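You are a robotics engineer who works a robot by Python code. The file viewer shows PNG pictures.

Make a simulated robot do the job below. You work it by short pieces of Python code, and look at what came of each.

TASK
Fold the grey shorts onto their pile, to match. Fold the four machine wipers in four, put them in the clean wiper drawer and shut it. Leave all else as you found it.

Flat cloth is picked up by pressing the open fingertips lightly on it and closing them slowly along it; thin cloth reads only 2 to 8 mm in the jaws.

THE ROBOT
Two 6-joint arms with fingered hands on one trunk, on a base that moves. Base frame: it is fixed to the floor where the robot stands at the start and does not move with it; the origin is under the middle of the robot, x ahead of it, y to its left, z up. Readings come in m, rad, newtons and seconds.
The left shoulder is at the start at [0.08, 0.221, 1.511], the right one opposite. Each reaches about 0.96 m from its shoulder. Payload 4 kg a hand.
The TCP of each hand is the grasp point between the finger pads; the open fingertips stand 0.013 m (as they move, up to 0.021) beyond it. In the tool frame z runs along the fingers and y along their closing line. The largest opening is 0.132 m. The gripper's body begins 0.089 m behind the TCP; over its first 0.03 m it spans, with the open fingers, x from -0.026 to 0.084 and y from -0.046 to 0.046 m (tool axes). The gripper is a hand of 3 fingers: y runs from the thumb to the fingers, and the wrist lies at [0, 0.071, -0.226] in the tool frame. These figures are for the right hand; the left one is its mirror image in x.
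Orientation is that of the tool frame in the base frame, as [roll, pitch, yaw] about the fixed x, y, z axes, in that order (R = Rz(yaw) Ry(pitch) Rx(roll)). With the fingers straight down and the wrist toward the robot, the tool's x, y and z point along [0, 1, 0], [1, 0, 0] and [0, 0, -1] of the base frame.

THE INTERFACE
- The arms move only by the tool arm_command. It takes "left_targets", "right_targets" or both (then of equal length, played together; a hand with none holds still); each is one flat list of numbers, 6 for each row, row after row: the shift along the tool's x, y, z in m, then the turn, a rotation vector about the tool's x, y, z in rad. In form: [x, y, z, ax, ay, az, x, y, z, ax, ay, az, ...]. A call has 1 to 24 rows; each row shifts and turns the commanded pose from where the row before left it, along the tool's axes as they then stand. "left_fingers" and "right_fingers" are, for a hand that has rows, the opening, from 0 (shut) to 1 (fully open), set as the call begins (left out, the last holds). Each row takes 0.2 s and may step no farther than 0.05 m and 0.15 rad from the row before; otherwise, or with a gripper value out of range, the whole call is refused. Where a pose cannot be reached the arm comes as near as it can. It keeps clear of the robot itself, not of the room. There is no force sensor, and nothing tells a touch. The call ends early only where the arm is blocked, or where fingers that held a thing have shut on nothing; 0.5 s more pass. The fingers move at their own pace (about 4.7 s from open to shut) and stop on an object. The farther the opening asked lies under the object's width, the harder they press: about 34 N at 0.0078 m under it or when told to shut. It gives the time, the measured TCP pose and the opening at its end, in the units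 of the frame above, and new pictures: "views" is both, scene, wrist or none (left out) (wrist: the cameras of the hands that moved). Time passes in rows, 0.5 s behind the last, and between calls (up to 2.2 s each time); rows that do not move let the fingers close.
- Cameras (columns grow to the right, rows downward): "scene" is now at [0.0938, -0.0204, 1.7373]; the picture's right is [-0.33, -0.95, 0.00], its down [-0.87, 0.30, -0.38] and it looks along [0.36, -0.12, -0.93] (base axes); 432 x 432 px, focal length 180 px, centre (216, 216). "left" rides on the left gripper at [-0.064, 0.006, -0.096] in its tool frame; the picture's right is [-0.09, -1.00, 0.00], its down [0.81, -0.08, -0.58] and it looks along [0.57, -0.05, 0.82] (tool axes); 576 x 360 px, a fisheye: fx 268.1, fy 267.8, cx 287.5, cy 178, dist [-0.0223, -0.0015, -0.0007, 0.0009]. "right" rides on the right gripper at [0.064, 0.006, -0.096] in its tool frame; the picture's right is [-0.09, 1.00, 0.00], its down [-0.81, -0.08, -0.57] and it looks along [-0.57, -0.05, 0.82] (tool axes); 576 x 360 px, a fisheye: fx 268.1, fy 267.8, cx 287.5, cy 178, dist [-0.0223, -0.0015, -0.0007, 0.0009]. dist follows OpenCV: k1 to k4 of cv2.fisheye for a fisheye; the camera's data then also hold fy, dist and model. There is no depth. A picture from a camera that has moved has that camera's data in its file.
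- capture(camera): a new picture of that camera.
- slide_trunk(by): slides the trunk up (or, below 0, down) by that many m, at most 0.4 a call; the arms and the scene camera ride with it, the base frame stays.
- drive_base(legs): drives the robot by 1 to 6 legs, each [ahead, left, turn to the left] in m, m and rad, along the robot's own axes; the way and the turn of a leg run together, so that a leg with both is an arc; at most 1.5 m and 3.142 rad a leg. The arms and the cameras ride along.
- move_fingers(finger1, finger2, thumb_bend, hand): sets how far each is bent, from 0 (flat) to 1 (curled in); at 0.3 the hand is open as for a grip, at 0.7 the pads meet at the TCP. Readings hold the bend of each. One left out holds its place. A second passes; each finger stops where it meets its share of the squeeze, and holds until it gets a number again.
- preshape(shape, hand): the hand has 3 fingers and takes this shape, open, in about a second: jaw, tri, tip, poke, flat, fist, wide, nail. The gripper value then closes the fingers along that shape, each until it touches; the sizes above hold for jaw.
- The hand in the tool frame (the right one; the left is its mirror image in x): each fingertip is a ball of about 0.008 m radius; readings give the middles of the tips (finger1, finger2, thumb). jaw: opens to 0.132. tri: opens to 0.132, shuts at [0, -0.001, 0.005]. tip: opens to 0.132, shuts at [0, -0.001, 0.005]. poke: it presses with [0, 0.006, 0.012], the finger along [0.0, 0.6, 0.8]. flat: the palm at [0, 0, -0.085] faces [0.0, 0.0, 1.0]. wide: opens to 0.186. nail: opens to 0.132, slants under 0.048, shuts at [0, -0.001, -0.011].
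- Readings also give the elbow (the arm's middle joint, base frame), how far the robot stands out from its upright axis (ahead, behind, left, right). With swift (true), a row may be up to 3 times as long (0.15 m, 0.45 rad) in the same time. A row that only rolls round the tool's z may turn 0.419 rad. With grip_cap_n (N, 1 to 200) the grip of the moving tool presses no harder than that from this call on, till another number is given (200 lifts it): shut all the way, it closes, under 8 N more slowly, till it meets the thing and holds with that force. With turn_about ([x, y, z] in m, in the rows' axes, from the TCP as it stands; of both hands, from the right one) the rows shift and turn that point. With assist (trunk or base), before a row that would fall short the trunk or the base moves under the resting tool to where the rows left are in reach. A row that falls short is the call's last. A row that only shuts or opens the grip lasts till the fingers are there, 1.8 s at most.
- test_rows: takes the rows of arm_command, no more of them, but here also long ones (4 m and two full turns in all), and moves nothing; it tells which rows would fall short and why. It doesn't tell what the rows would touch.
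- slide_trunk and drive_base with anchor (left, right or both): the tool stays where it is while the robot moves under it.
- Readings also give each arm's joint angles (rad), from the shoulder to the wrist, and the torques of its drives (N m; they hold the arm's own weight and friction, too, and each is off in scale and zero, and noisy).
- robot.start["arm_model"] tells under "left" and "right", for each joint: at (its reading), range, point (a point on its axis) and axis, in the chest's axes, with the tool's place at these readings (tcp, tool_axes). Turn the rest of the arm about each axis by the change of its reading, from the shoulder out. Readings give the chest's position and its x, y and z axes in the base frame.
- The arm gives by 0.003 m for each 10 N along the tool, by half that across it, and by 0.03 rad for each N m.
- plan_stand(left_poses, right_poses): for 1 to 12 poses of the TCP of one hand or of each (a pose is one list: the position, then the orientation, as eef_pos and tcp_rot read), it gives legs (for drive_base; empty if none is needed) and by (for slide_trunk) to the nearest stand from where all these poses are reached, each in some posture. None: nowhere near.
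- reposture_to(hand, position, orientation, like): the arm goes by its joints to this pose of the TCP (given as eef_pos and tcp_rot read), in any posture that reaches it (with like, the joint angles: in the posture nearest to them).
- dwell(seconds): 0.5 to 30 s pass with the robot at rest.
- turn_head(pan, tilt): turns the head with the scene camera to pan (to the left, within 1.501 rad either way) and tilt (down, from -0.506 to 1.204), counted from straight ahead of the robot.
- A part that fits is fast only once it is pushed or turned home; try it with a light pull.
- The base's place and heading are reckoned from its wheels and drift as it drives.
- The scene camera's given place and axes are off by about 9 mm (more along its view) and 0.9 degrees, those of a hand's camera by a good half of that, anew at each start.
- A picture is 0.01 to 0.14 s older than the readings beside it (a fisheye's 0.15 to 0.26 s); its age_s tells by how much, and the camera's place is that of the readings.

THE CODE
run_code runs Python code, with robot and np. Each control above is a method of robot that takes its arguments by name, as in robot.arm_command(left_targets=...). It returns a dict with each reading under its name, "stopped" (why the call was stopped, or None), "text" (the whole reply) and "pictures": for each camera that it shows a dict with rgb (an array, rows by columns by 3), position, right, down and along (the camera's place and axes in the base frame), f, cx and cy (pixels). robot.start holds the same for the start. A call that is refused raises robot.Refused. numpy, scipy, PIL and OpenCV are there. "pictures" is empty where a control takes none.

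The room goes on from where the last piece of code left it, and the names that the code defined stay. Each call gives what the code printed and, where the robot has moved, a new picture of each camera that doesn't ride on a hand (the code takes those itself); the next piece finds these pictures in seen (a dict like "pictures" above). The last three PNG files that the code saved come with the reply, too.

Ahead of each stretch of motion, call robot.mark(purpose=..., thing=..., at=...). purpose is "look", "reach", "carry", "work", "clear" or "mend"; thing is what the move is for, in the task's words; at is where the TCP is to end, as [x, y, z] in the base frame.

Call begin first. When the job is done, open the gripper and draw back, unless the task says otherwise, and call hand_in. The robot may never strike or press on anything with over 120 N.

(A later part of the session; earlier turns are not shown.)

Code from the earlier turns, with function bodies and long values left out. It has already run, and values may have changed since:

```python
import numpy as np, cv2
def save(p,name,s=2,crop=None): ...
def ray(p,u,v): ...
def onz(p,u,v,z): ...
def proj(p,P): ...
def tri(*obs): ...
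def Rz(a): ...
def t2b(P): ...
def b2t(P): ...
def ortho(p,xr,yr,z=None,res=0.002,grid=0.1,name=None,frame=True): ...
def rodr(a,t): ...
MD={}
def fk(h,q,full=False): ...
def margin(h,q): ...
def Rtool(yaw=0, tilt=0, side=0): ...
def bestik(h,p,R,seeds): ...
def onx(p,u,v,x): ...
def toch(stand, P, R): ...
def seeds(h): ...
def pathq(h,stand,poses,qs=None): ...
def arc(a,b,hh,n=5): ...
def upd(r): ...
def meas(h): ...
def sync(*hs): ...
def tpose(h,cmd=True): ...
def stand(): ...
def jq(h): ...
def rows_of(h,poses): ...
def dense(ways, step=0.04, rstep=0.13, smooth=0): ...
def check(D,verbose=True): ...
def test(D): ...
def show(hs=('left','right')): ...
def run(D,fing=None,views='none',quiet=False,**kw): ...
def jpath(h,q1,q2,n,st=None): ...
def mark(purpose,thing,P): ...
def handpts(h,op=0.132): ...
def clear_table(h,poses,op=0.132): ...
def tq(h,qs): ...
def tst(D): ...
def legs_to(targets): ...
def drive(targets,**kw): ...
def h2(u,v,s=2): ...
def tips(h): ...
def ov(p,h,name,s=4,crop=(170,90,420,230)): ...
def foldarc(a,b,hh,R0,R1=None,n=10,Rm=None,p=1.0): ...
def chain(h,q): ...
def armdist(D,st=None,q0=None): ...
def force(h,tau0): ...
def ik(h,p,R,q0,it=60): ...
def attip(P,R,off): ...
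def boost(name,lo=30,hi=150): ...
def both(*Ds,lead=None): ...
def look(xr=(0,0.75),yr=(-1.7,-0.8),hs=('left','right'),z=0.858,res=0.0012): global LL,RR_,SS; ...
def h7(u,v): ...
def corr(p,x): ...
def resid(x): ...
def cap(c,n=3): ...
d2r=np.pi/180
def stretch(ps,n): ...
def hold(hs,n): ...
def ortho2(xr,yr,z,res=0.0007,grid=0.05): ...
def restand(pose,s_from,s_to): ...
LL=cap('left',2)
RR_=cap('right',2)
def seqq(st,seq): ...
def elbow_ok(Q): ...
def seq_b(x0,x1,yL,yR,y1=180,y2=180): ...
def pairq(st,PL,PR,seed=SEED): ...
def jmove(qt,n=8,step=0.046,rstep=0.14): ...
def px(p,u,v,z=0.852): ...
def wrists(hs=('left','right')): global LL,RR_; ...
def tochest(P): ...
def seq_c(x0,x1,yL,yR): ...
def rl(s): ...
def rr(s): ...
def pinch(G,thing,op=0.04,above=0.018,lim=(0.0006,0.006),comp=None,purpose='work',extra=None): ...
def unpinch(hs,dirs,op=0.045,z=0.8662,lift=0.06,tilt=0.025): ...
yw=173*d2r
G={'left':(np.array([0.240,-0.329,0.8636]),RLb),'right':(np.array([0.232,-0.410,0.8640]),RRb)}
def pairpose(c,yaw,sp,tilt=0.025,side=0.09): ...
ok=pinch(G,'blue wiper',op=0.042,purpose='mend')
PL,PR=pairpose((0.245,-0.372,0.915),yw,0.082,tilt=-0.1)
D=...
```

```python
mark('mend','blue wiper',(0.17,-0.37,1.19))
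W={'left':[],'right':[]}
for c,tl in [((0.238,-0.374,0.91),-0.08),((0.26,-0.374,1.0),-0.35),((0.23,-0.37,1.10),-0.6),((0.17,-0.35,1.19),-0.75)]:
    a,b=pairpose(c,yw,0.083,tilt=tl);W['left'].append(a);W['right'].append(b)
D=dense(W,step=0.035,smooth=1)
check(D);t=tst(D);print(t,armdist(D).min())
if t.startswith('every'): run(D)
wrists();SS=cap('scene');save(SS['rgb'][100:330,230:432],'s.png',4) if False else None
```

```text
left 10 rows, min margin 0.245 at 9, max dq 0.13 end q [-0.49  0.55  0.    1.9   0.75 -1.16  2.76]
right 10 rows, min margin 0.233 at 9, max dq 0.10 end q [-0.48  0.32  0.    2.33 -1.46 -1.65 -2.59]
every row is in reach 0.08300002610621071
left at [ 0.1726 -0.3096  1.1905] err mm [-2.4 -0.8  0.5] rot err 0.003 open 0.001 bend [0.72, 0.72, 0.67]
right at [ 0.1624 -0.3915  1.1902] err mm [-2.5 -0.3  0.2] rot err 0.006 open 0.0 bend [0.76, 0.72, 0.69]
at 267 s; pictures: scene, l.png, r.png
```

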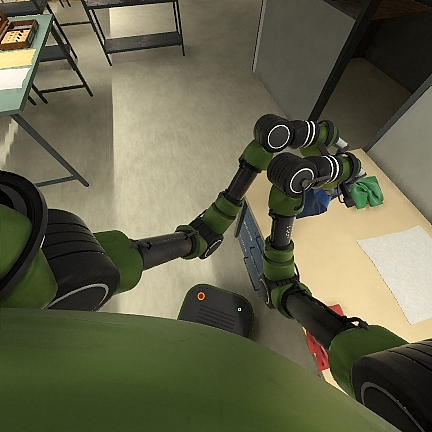

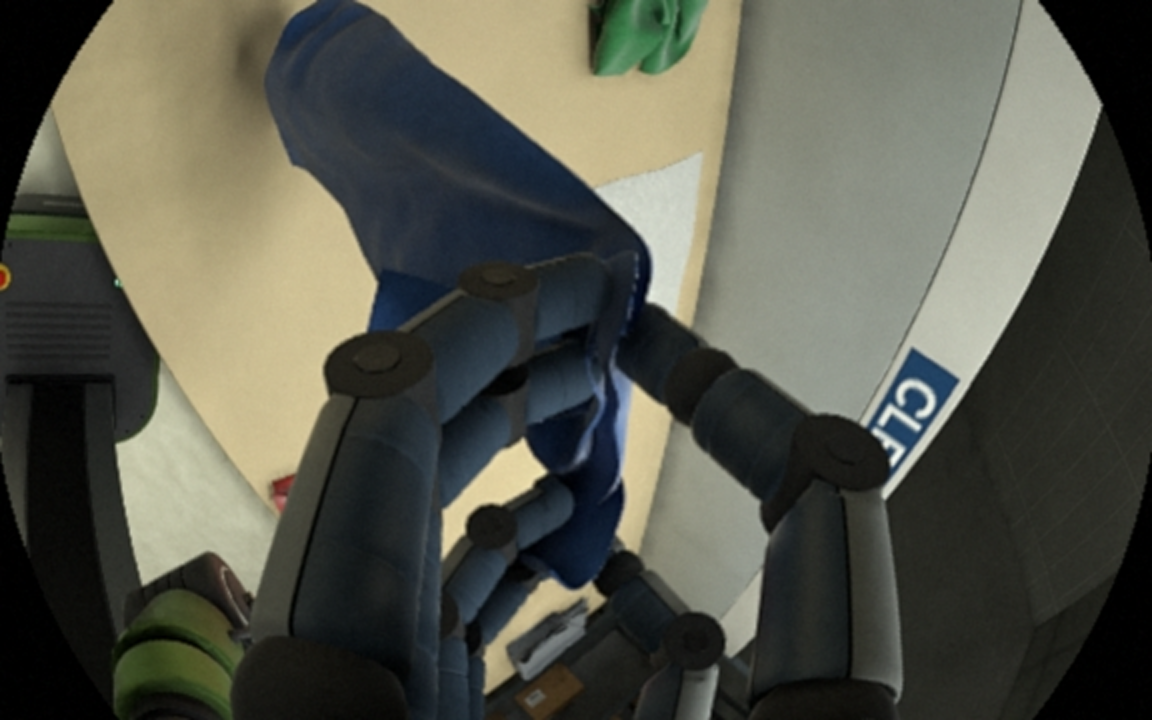

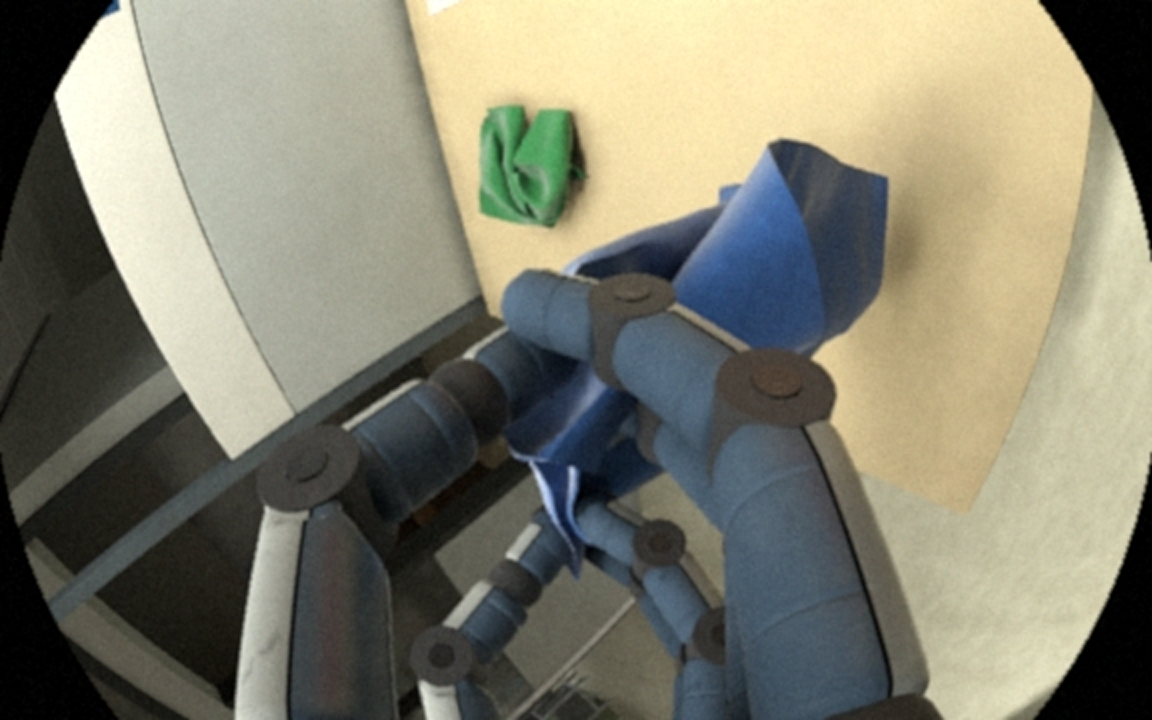

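```python
from PIL import Image
def crop(p,box,s,name,gain=1.0):
    im=Image.fromarray(np.clip(p['rgb'].astype(float)*gain,0,255).astype(np.uint8)).crop(box);im=im.resize((im.width*s,im.height*s),Image.BICUBIC);im.save(name)
crop(SS,(270,150,370,250),8,'s.png',1.4)
crop(LL,(110,0,350,260),4,'l.png',1.7)
crop(RR_,(240,50,460,300),4,'r.png',1.2)
```

```text
at 267 s; pictures: s.png, l.png, r.png
```

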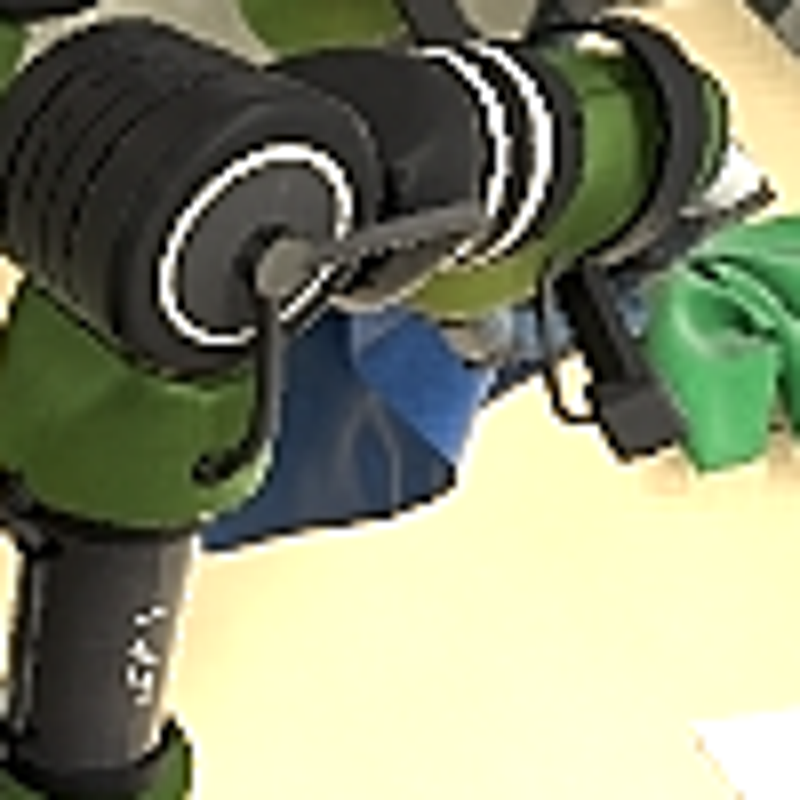

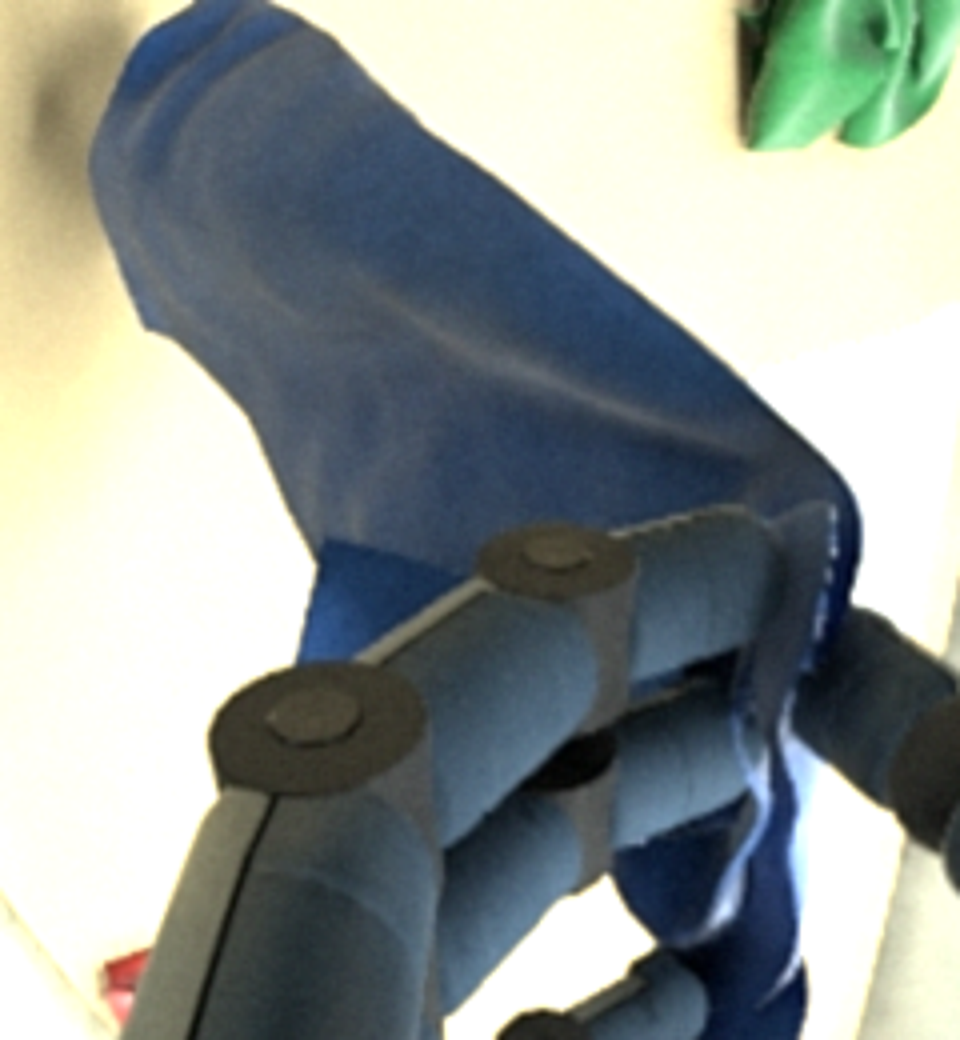

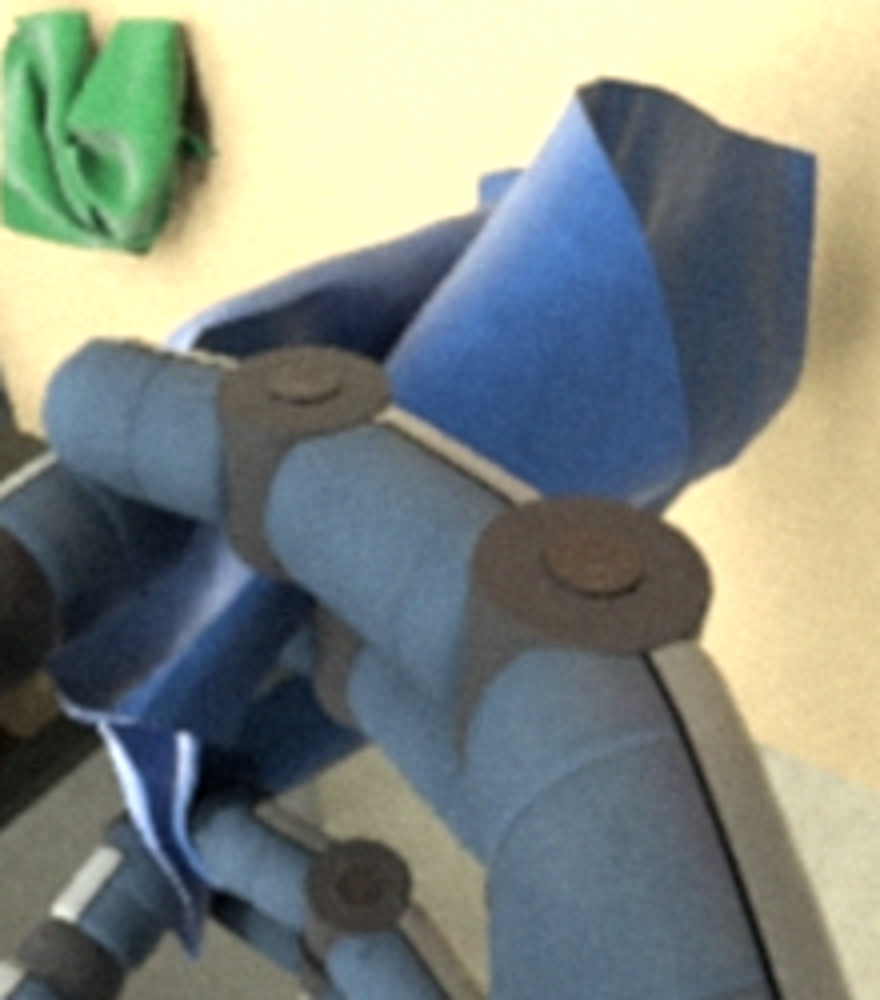

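```python
PL0,RL0=tpose('left');PR0,RR0=tpose('right')
Lw=[(PL0+np.array([-0.05,0.05,0.03]),RL0),(np.array([0.04,-0.10,1.17]),Rtool(180*d2r,-0.6,0)),(np.array([0.04,-0.10,1.12]),Rtool(180*d2r,-0.5,0)),(np.array([0.07,-0.17,1.05]),Rtool(180*d2r,-0.3,0)),(np.array([0.10,-0.22,1.0]),Rtool(180*d2r,-0.15,0))]
Rw=[(PR0+np.array([0,0.0,0.04]),Rtool(yw,-0.85,-0.09)),(np.array([0.15,-0.30,1.275]),Rtool(yw,-0.95,-0.09)),(np.array([0.17,-0.36,1.22]),Rtool(yw,-0.85,-0.09)),(np.array([0.24,-0.53,1.04]),Rtool(yw,-0.45,-0.05)),(np.array([0.30,-0.68,0.885]),Rtool(yw,-0.1,0))]
D=dense({'left':Lw,'right':Rw},step=0.035,smooth=1)
check(D);print(tst(D),armdist(D).round(2))
for c in [(0.12,-0.40,0.8625),(0.15,-0.35,0.8625)]:
    o=pairq(stand(),*pairpose(c,175*d2r,0.17,side=0));print(c,None if o is None else (round(o[0],2),round(o[1],3)))
```

```text
left 24 rows, min margin 0.237 at 1, max dq 0.07 end q [-0.44  0.5   0.    1.66  0.4  -1.4   2.69]
right 24 rows, min margin 0.081 at 16, max dq 0.12 end q [ 0.77 -0.18  0.    2.2  -0.25 -1.25 -2.82]
every row is in reach [0.11 0.13 0.15 0.17 0.18 0.19 0.2  0.21 0.23 0.25 0.26 0.28 0.29 0.31
 0.32 0.34 0.35 0.37 0.38 0.4  0.41 0.4  0.4  0.39]
(0.12, -0.4, 0.8625) (np.float64(0.3), np.float64(0.157))
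(0.15, -0.35, 0.8625) (np.float64(0.34), np.float64(0.152))
at 267 s; pictures: scene
```

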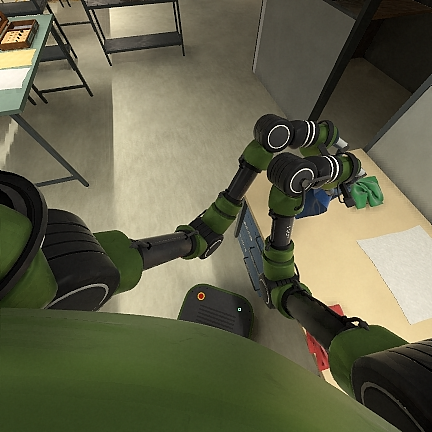

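```python
mark('mend','blue wiper',(0.15,-0.30,1.275))
D=both(hold(['left','right'],4))
D2=dense({'left':Lw[:2],'right':Rw[:2]},step=0.035,smooth=1)
D={h:D[h]+D2[h] for h in D}
run(D,fing={'left':0.044})
wrists();SS=cap('scene');crop(SS,(250,130,380,260),6,'s.png',1.3)
```

```text
left at [ 0.0383 -0.1007  1.1711] err mm [-1.7 -0.7  1.1] rot err 0.005 open 0.0439 bend [0.57, 0.56, 0.57]
right at [ 0.1465 -0.3002  1.2742] err mm [-3.5 -0.2 -0.8] rot err 0.010 open 0.0 bend [0.76, 0.72, 0.69]
at 274 s; pictures: scene, l.png, r.png, s.png
```

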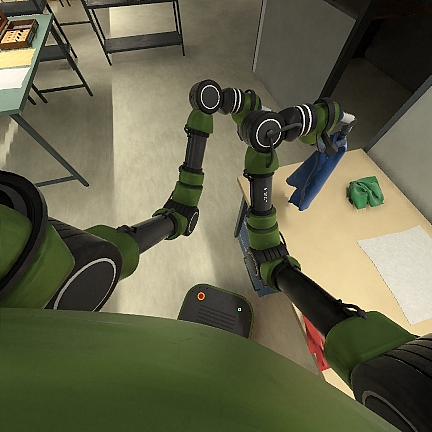

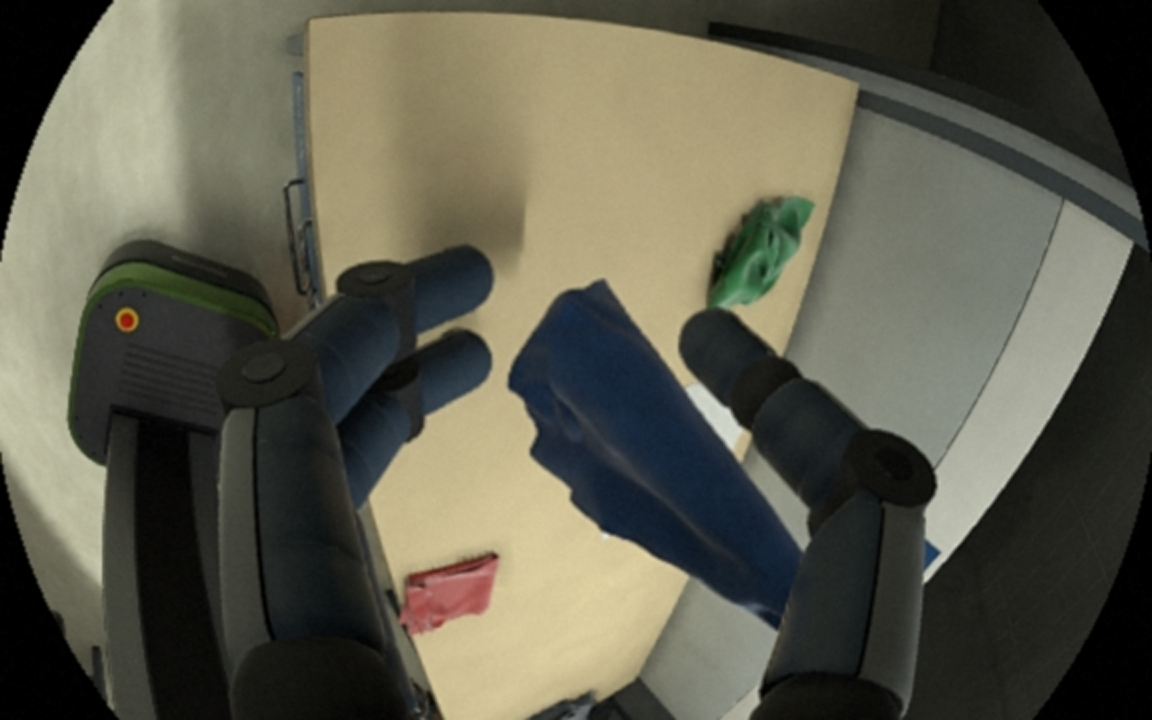

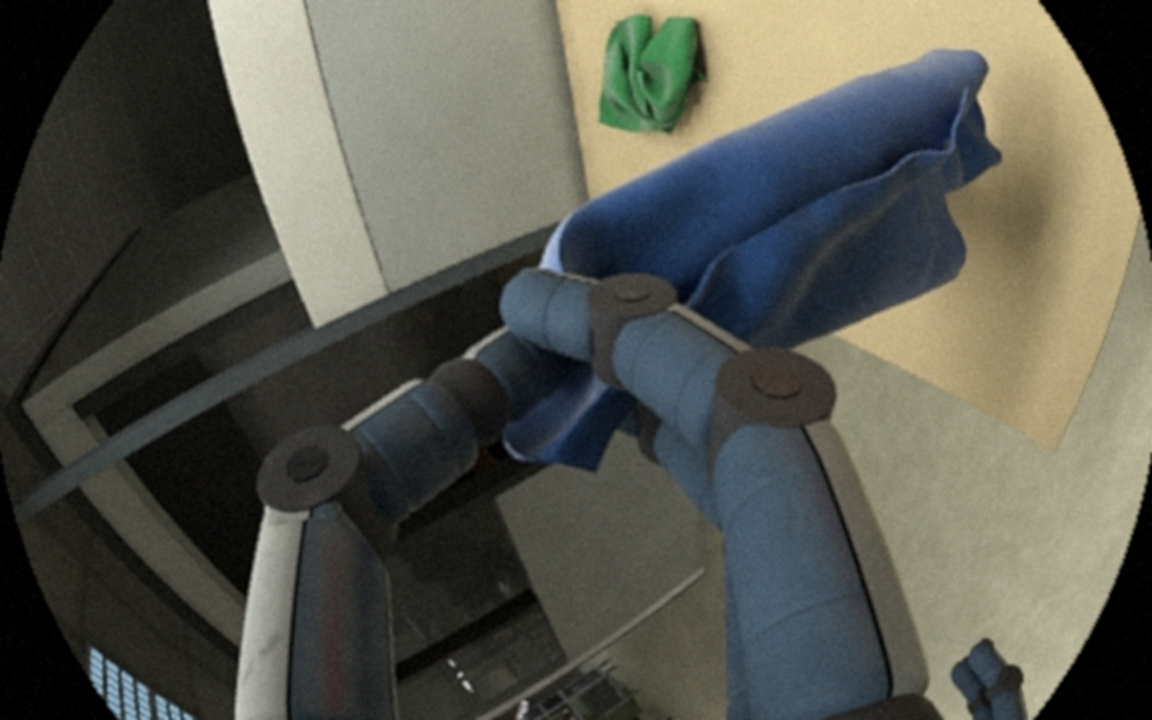

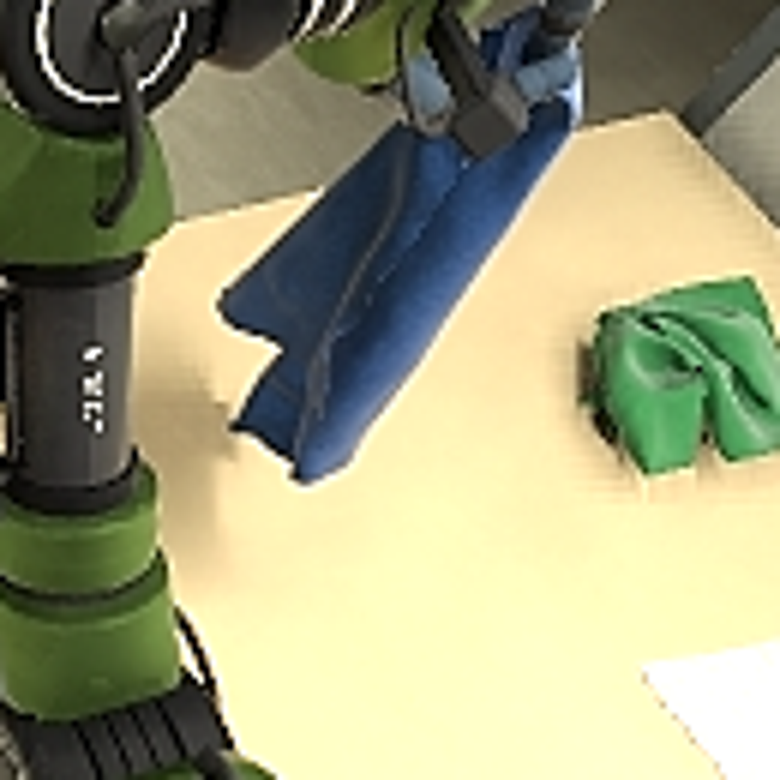

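```python
def T(*obs):
    X,e=tri(*obs);return b2t(X).round(3),np.round(e,3)
def sc(u,v,box=(250,130),s=6): return (SS,box[0]+(u+0.5)/s-0.5,box[1]+(v+0.5)/s-0.5)
def L_(u,v): return (LL,)+h2(u,v)
def R_(u,v): return (RR_,)+h2(u,v)
print('vertex s+r',T(sc(220,305),R_(962,268)))
for c in [(510,385),(530,455),(570,495),(603,282),(560,295),(603,535)]:
    print(c,'vertex',T(sc(220,305),R_(962,268),L_(*c)),'tail',T(sc(232,428),R_(1001,156),L_(*c)),'rv',T(sc(305,482),R_(975,55),L_(*c)))
print('tail',T(sc(232,428),R_(1001,156)),'rv',T(sc(305,482),R_(975,55)),'notch',T(sc(280,347),R_(947,195)),'A?',T(sc(330,335),R_(950,150)),T(sc(305,450),R_(965,90)))
crop(RR_,(330,10,520,190),5,'r.png',1.4);crop(LL,(240,120,420,330),5,'l.png',2.2)
```

```text
vertex s+r (array([ 0.13 , -0.234,  1.036]), array([0.001, 0.001]))
(510, 385) vertex (array([ 0.121, -0.237,  1.035]), array([0.008, 0.009, 0.017])) tail (array([ 0.134, -0.29 ,  0.971]), array([0.002, 0.005, 0.004])) rv (array([ 0.168, -0.337,  0.933]), array([0.017, 0.014, 0.011]))
(530, 455) vertex (array([ 0.108, -0.255,  1.071]), array([0.002, 0.014, 0.012])) tail (array([ 0.117, -0.306,  1.021]), array([0.012, 0.006, 0.009])) rv (array([ 0.145, -0.351,  0.992]), array([0.002, 0.001, 0.001]))
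(570, 495) vertex (array([ 0.105, -0.265,  1.094]), array([0.013, 0.011, 0.004])) tail (array([ 0.112, -0.314,  1.054]), array([0.026, 0.007, 0.023])) rv (array([ 0.138, -0.356,  1.03 ]), array([0.015, 0.006, 0.017]))
(603, 282) vertex (array([ 0.161, -0.205,  0.997]), array([0.004, 0.023, 0.027])) tail (array([ 0.178, -0.259,  0.933]), array([0.018, 0.046, 0.063])) rv (array([ 0.224, -0.307,  0.885]), array([0.004, 0.065, 0.068]))
(560, 295) vertex (array([ 0.152, -0.21 ,  0.994]), array([0.005, 0.013, 0.008])) tail (array([ 0.171, -0.264,  0.922]), array([0.005, 0.035, 0.039])) rv (array([ 0.216, -0.313,  0.871]), array([0.013, 0.052, 0.041]))
(603, 535) vertex (array([ 0.1  , -0.274,  1.116]), array([0.022, 0.011, 0.013])) tail (array([ 0.105, -0.321,  1.083]), array([0.037, 0.008, 0.033])) rv (array([ 0.129, -0.361,  1.065]), array([0.028, 0.008, 0.029]))
tail (array([ 0.128, -0.294,  0.981]), array([0.002, 0.002])) rv (array([ 0.143, -0.352,  0.998]), array([0.001, 0.001])) notch (array([ 0.143, -0.278,  1.046]), array([0.002, 0.002])) A? (array([ 0.123, -0.317,  1.114]), array([0.001, 0.001])) (array([ 0.149, -0.332,  1.005]), array([0.003, 0.003]))
at 274 s; pictures: r.png, l.png
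```

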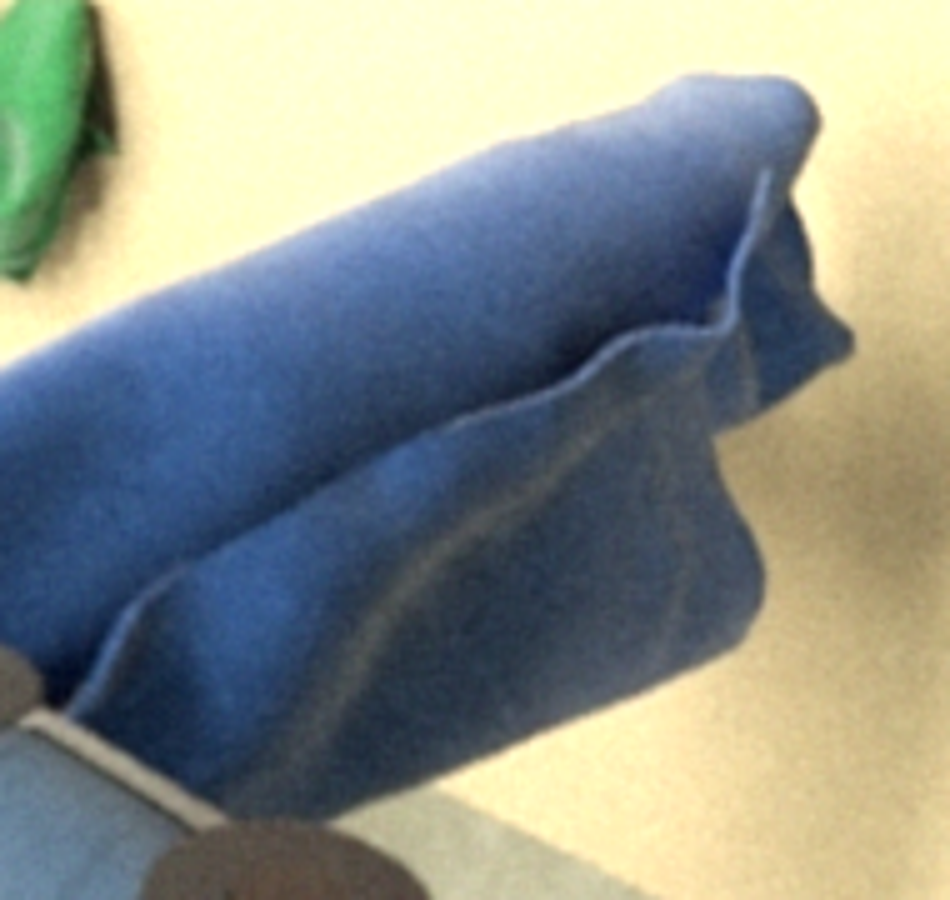

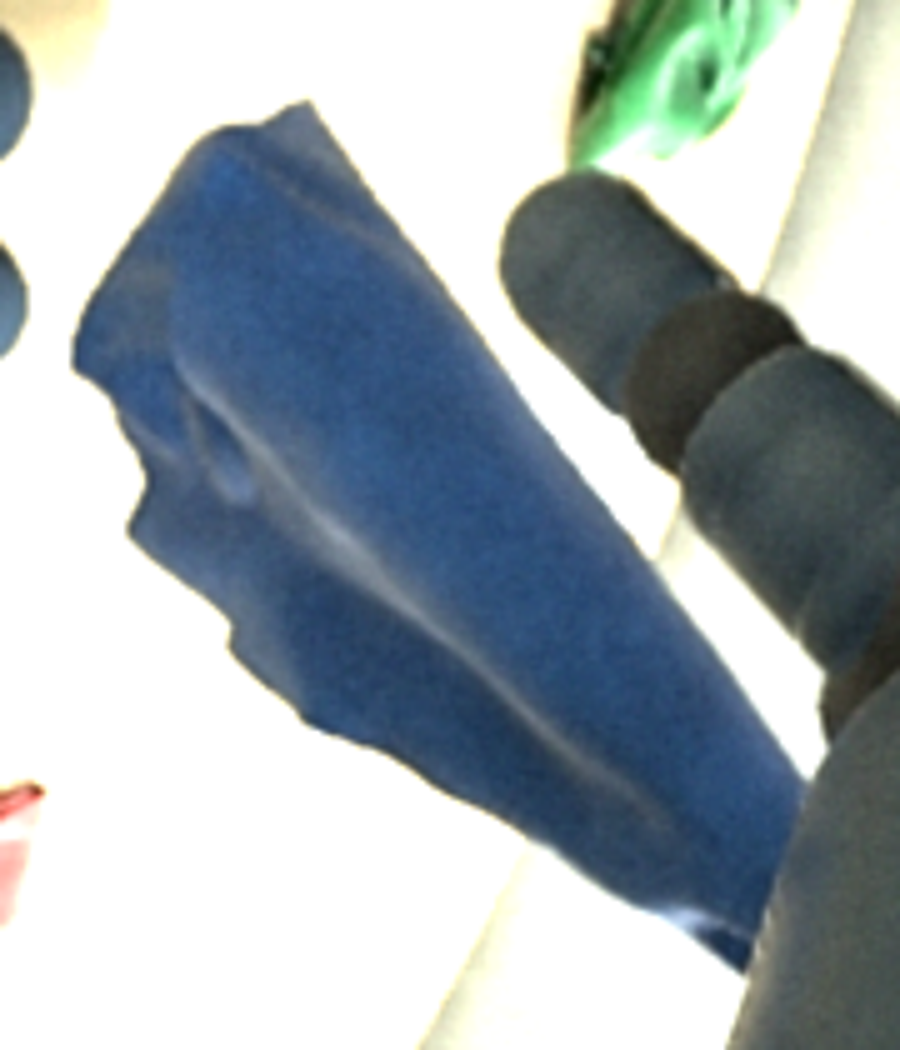

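```python
import time
t0=time.time()
def mg(st,c,yaw,sp,tilt=0.025,side=0.0):
    o=pairq(st,*pairpose(c,yaw*d2r,sp,tilt,side));return -1 if o is None else round(float(o[0]),2)
st=stand()
for st in [stand(),(-0.30,-0.55,0.7,1.365)]:
  print('stand',np.round(st,2))
  for c in [(0.12,-0.35),(0.22,-0.35),(0.15,-0.2),(0.25,-0.48)]:
    print(c,'wide',[(y,mg(st,c+(0.8625,),y,0.27)) for y in (120,135,150,165,180,195,210,225)])
    print(c,'narrow',[(y,mg(st,c+(0.8635,),y,0.11,side=0.04)) for y in (90,105,120,135,180,210,225)])
print(time.time()-t0)
```

```text
stand [-0.31 -0.68  0.98  1.37]
(0.12, -0.35) wide [(120, -1), (135, -1), (150, -1), (165, 0.19), (180, 0.37), (195, 0.1), (210, -1), (225, -1)]
(0.12, -0.35) narrow [(90, -1), (105, -1), (120, -1), (135, -1), (180, 0.25), (210, -1), (225, -1)]
(0.22, -0.35) wide [(120, -1), (135, -1), (150, -1), (165, -1), (180, 0.41), (195, 0.05), (210, -1), (225, -1)]
(0.22, -0.35) narrow [(90, -1), (105, -1), (120, -1), (135, -1), (180, 0.26), (210, -1), (225, -1)]
(0.15, -0.2) wide [(120, -1), (135, -1), (150, -1), (165, -1), (180, -1), (195, 0.38), (210, 0.03), (225, -1)]
(0.15, -0.2) narrow [(90, -1), (105, -1), (120, -1), (135, -1), (180, 0.43), (210, -1), (225, -1)]
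(0.25, -0.48) wide [(120, -1), (135, -1), (150, -1), (165, -1), (180, 0.15), (195, -1), (210, -1), (225, -1)]
(0.25, -0.48) narrow [(90, -1), (105, -1), (120, -1), (135, -1), (180, 0.0), (210, -1), (225, -1)]
stand [-0.3  -0.55  0.7   1.36]
(0.12, -0.35) wide [(120, -1), (135, -1), (150, 0.05), (165, 0.26), (180, 0.11), (195, -1), (210, -1), (225, -1)]
(0.12, -0.35) narrow [(90, -1), (105, -1), (120, -1), (135, -1), (180, -1), (210, -1), (225, -1)]
(0.22, -0.35) wide [(120, -1), (135, -1), (150, 0.22), (165, 0.39), (180, 0.09), (195, -1), (210, -1), (225, -1)]
(0.22, -0.35) narrow [(90, -1), (105, -1), (120, -1), (135, 0.06), (180, -1), (210, -1), (225, -1)]
(0.15, -0.2) wide [(120, -1), (135, -1), (150, 0.0), (165, 0.21), (180, 0.39), (195, 0.11), (210, -1), (225, -1)]
(0.15, -0.2) narrow [(90, -1), (105, -1), (120, -1), (135, -1), (180, 0.24), (210, -1), (225, -1)]
(0.25, -0.48) wide [(120, -1), (135, -1), (150, 0.28), (165, 0.16), (180, -1), (195, -1), (210, -1), (225, -1)]
(0.25, -0.48) narrow [(90, -1), (105, -1), (120, 0.05), (135, 0.24), (180, -1), (210, -1), (225, -1)]
3.3612990379333496
at 274 s; pictures: none, as the robot has not moved
```

```python
for h in ('left','right'): print(h,MD[h]['rg'].round(2).tolist(),jq(h).round(2))
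rng=np.random.default_rng(0)
def best(h,st,P,R,seeds):
    b=-1;bq=None
    for s in seeds:
        q,e=ik(h,*toch(st,P,R),s,60)
        if e<1.5e-3 and margin(h,q)>b: b=margin(h,q);bq=q
    return b,bq
for h,sg in (('left',1),('right',-1)):
  for d in (0.35,0.45,0.55,0.65):
    row=[]
    for y in range(0,360,20):
        st0=(0,0,0,1.365);a=0.3
        P=np.array([0.08+d*np.cos(a),sg*0.221+d*np.sin(a),0.8625])
        seeds=[np.array([-0.3*sg*0,0.3,0,1.3,0,-1.3,s7]) for s7 in (-2.5,-1,1,2.5)]
        m,q=best(h,st0,P,Rtool(y*d2r+a,0.025),seeds)
        row.append('%d:%s'%(y,'-' if q is None else '%.2f(%.1f)'%(m,q[6])))
    print(h,d,' '.join(row))
```

```text
left [[-1.87, 1.87], [-1.15, 2.16], [0.0, 0.0], [0.03, 2.57], [-2.86, 2.86], [-2.01, 2.01], [-3.0, 3.0]] [-0.07  0.59  0.    1.88  0.88 -1.41  2.61]
right [[-1.87, 1.87], [-1.15, 2.16], [0.0, 0.0], [0.03, 2.57], [-2.86, 2.86], [-2.01, 2.01], [-3.0, 3.0]] [-0.6   0.56  0.    2.06 -1.66 -1.52 -2.57]
left 0.35 0:- 20:- 40:- 60:- 80:- 100:0.11(1.8) 120:0.32(2.1) 140:0.42(2.4) 160:0.26(2.7) 180:- 200:0.26(-2.7) 220:0.42(-2.4) 240:0.32(-2.1) 260:0.11(-1.8) 280:- 300:- 320:- 340:-
left 0.45 0:- 20:- 40:- 60:- 80:- 100:0.17(1.8) 120:0.37(2.1) 140:0.54(2.4) 160:0.25(2.8) 180:- 200:0.24(-2.8) 220:0.54(-2.4) 240:0.37(-2.1) 260:0.18(-1.8) 280:- 300:- 320:- 340:-
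left 0.55 0:- 20:- 40:- 60:- 80:0.10(1.5) 100:0.29(1.8) 120:0.47(2.1) 140:0.62(2.4) 160:0.26(2.7) 180:- 200:0.25(-2.7) 220:0.62(-2.4) 240:0.47(-2.1) 260:0.29(-1.8) 280:0.11(-1.5) 300:- 320:- 340:-
left 0.65 0:- 20:- 40:- 60:- 80:0.31(1.2) 100:0.51(1.6) 120:0.66(1.9) 140:0.69(2.3) 160:0.30(2.7) 180:- 200:0.29(-2.7) 220:0.69(-2.3) 240:0.66(-2.0) 260:0.51(-1.6) 280:0.32(-1.2) 300:- 320:- 340:-
right 0.35 0:- 20:- 40:- 60:- 80:- 100:0.11(-1.8) 120:0.32(-2.1) 140:0.42(-2.4) 160:0.26(-2.7) 180:- 200:0.26(2.7) 220:0.42(2.4) 240:0.32(2.1) 260:0.11(1.8) 280:- 300:- 320:- 340:-
right 0.45 0:- 20:- 40:- 60:- 80:- 100:0.17(-1.8) 120:0.37(-2.1) 140:0.54(-2.4) 160:0.24(-2.8) 180:- 200:0.24(2.8) 220:0.54(2.4) 240:0.37(2.1) 260:0.18(1.8) 280:- 300:- 320:- 340:-
right 0.55 0:- 20:- 40:- 60:- 80:0.10(-1.5) 100:0.29(-1.8) 120:0.47(-2.1) 140:0.62(-2.4) 160:0.26(-2.7) 180:- 200:0.25(2.7) 220:0.62(2.4) 240:0.47(2.1) 260:0.29(1.8) 280:0.11(1.5) 300:- 320:- 340:-
right 0.65 0:- 20:- 40:- 60:- 80:0.32(-1.2) 100:0.51(-1.6) 120:0.66(-1.9) 140:0.69(-2.3) 160:0.30(-2.7) 180:- 200:0.30(2.7) 220:0.69(2.3) 240:0.66(1.9) 260:0.51(1.6) 280:0.32(1.2) 300:- 320:- 340:-
at 274 s; pictures: none, as the robot has not moved
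```

```python
for yy,tl,sd in [(180,0,0.7),(180,-0.2,0.7),(170,0,0.7),(180,0,0.5),(170,0,1.0)]:
    Rp=Rtool(yy*d2r,tl,sd);Pg=np.array([0.16,-0.255,1.06]);Pp=Pg-0.085*Rp[:,2]
    D=dense({'left':[(Pp,Rp),(Pg,Rp)]},step=0.035);print(yy,tl,sd,Pp.round(3));check(D);print(armdist(D).min().round(3),tst(D))
```

```text
180 0 0.7 [ 0.16  -0.2    1.125]
left 11 rows, min margin 0.085 at 10, max dq 0.23 end q [-0.37  0.9   0.    0.97  0.89 -1.52  2.92]
0.126 every row is in reach
180 -0.2 0.7 [ 0.147 -0.2    1.124]
left 10 rows, min margin 0.162 at 6, max dq 0.17 end q [-0.34  0.8   0.    1.12  1.02 -1.44  2.83]
0.159 every row is in reach
170 0 0.7 [ 0.17  -0.201  1.125]
left 11 rows, min margin -0.004 at 7, max dq 0.52 end q [-0.38  1.02  0.    0.74  0.93 -1.57  2.73]
0.08 left hand would fall short: row 8 (row 8: the arm would meet the other arm; short by 0.008 m and 0.052 rad; another posture of the arm reaches the last pose; with assist 
180 0 0.5 [ 0.16  -0.214  1.135]
left 9 rows, min margin 0.079 at 5, max dq 0.20 end q [-0.42  0.86  0.    1.14  0.71 -1.54  2.91]
0.114 every row is in reach
170 0 1.0 [ 0.172 -0.185  1.106]
left 13 rows, min margin -0.048 at 9, max dq 0.58 end q [-0.33  1.21  0.    0.22  1.14 -1.52  2.6 ]
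0.1 left hand would fall short: row 9, 10 (row 9: the arm is stretched; short by 0.015 m and 0.105 rad; the last pose is in reach with the trunk moved by -0.3 m; with assist
at 274 s; pictures: scene
```

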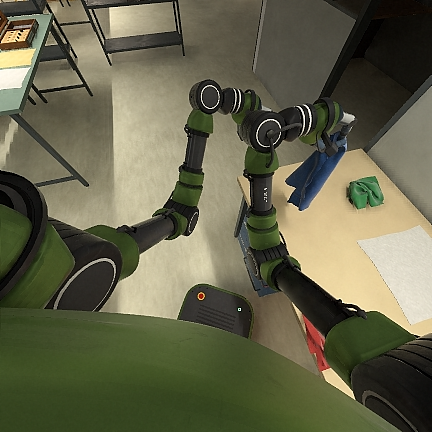

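```python
Rp=Rtool(180*d2r,-0.2,0.7);Pg=np.array([0.16,-0.255,1.06]);Pp=np.array([0.15,-0.185,1.11])
mark('mend','blue wiper',Pg)
D=dense({'left':[(Pp,Rp)]},step=0.03);t=tst(D);print(t)
if t.startswith('every'): run(D,fing={'left':0.10})
wrists();SS=cap('scene');crop(SS,(250,100,380,230),6,'s.png',1.3);crop(LL,(100,0,500,360),3,'l.png',1.7)
```

```text
every row is in reach
left at [ 0.1486 -0.1859  1.1108] err mm [-1.4 -0.9  0.8] rot err 0.004 open 0.0993 bend [0.4, 0.4, 0.4]
at 276 s; pictures: scene, r.png, s.png, l.png
```

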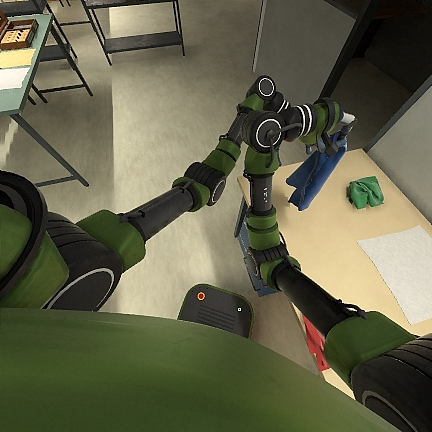

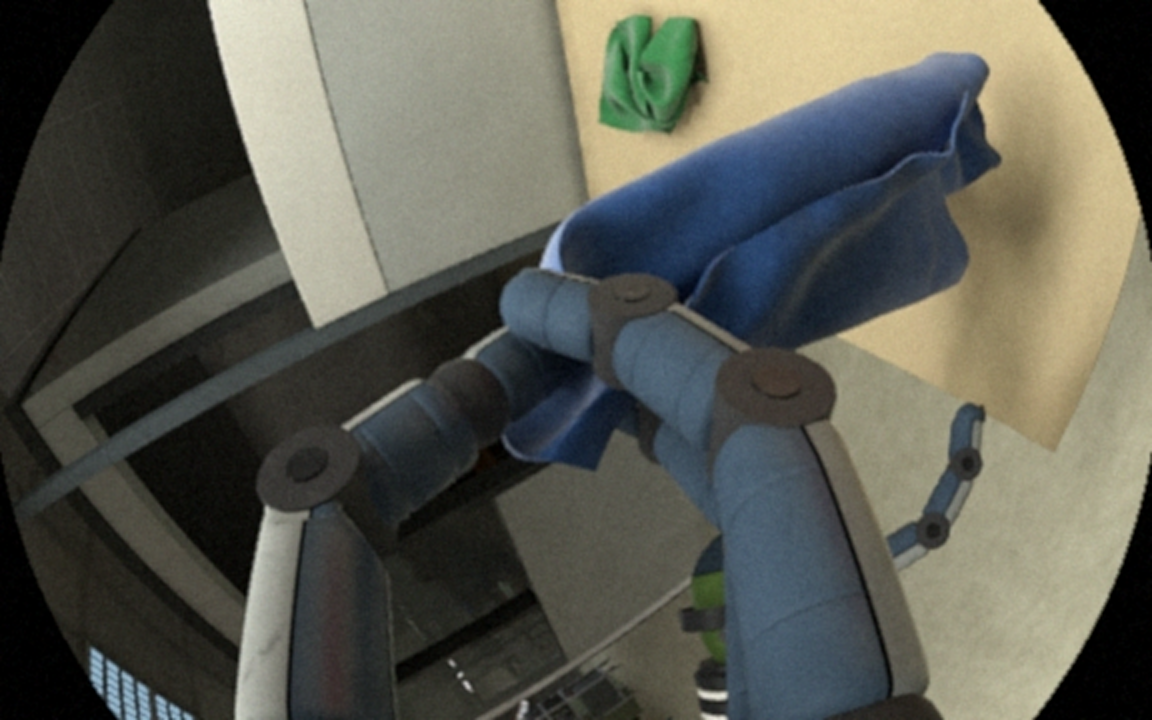

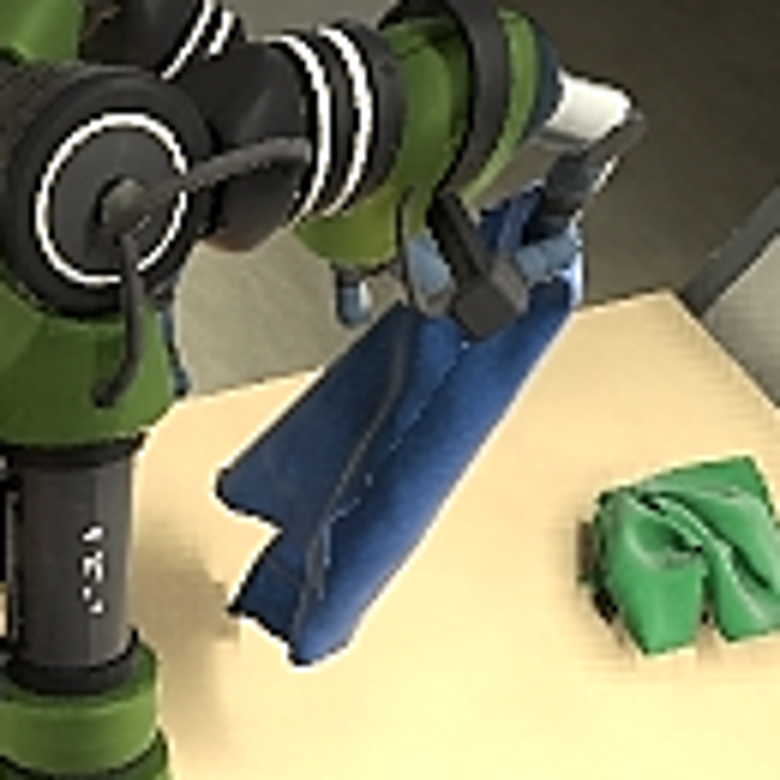

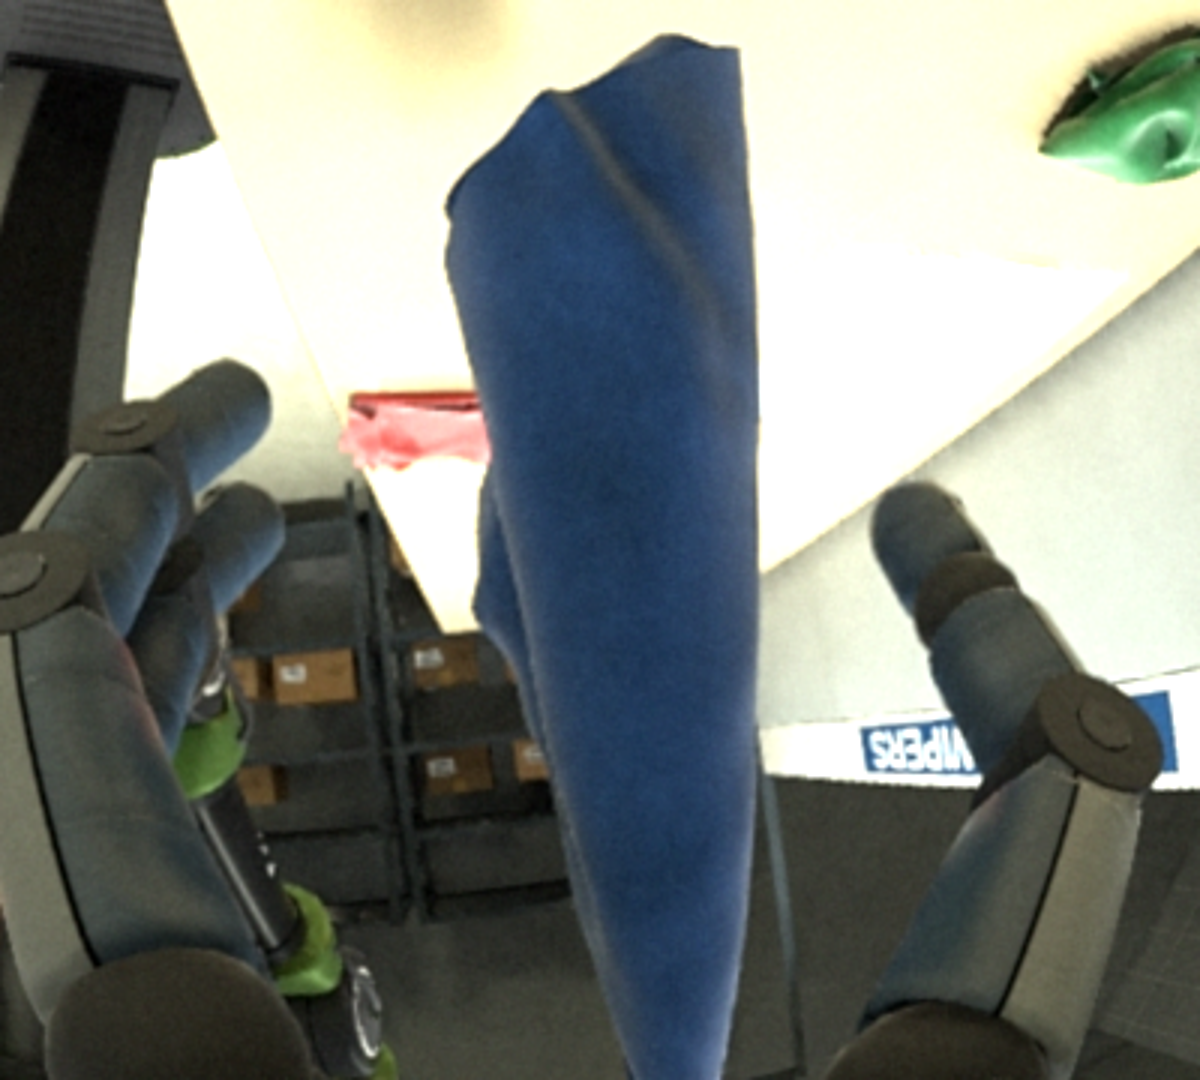

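```python
LLo=LL
def Lc(u,v,box=(100,0),s=3): return (LL,box[0]+(u+0.5)/s-0.5,box[1]+(v+0.5)/s-0.5)
s_=lambda u,v: sc(u,v,(250,100))
print('near vertex',T(s_(218,490),R_(966,262),Lc(449,210)))
for c in [(550,92),(670,38),(738,48),(476,605)]:
    o,d=ray(*Lc(*c));print(c,[b2t(o+d*t).round(3).tolist() for t in (0.15,0.2,0.25,0.3,0.35)])
print(tips('left'))
```

```text
near vertex (array([ 0.136, -0.23 ,  1.021]), array([0.003, 0.004, 0.002]))
(550, 92) [[0.157, -0.178, 1.036], [0.164, -0.213, 1.0], [0.171, -0.247, 0.964], [0.178, -0.281, 0.929], [0.185, -0.316, 0.893]]
(670, 38) [[0.178, -0.168, 1.032], [0.192, -0.199, 0.995], [0.206, -0.23, 0.959], [0.22, -0.261, 0.922], [0.234, -0.291, 0.885]]
(738, 48) [[0.19, -0.166, 1.036], [0.207, -0.197, 1.001], [0.225, -0.227, 0.965], [0.243, -0.258, 0.93], [0.261, -0.288, 0.894]]
(476, 605) [[0.135, -0.223, 1.117], [0.134, -0.272, 1.108], [0.133, -0.321, 1.1], [0.132, -0.371, 1.091], [0.132, -0.42, 1.083]]
[[ 0.4178 -0.009   1.0885]
 [ 0.4208 -0.0266  1.1034]
 [ 0.5271  0.023   1.1195]]
at 276 s; pictures: none, as the robot has not moved
```

```python
Pg=np.array([0.166,-0.260,1.043])
D=dense({'left':[(np.array([0.163,-0.20,1.09]),Rp),(Pg,Rp)]},step=0.025,smooth=1);t=tst(D);print(t,armdist(D).min())
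if t.startswith('every'):
    run(D,fing={'left':0.105})
    wrists(('left',));crop(LL,(100,0,500,360),2,'a.png',1.7)
```

```text
every row is in reach 0.15874601968269203
left at [ 0.1636 -0.2596  1.0435] err mm [-2.4  0.4  0.5] rot err 0.004 open 0.1051 bend [0.38, 0.38, 0.38]
at 279 s; pictures: scene, l.png, a.png
```

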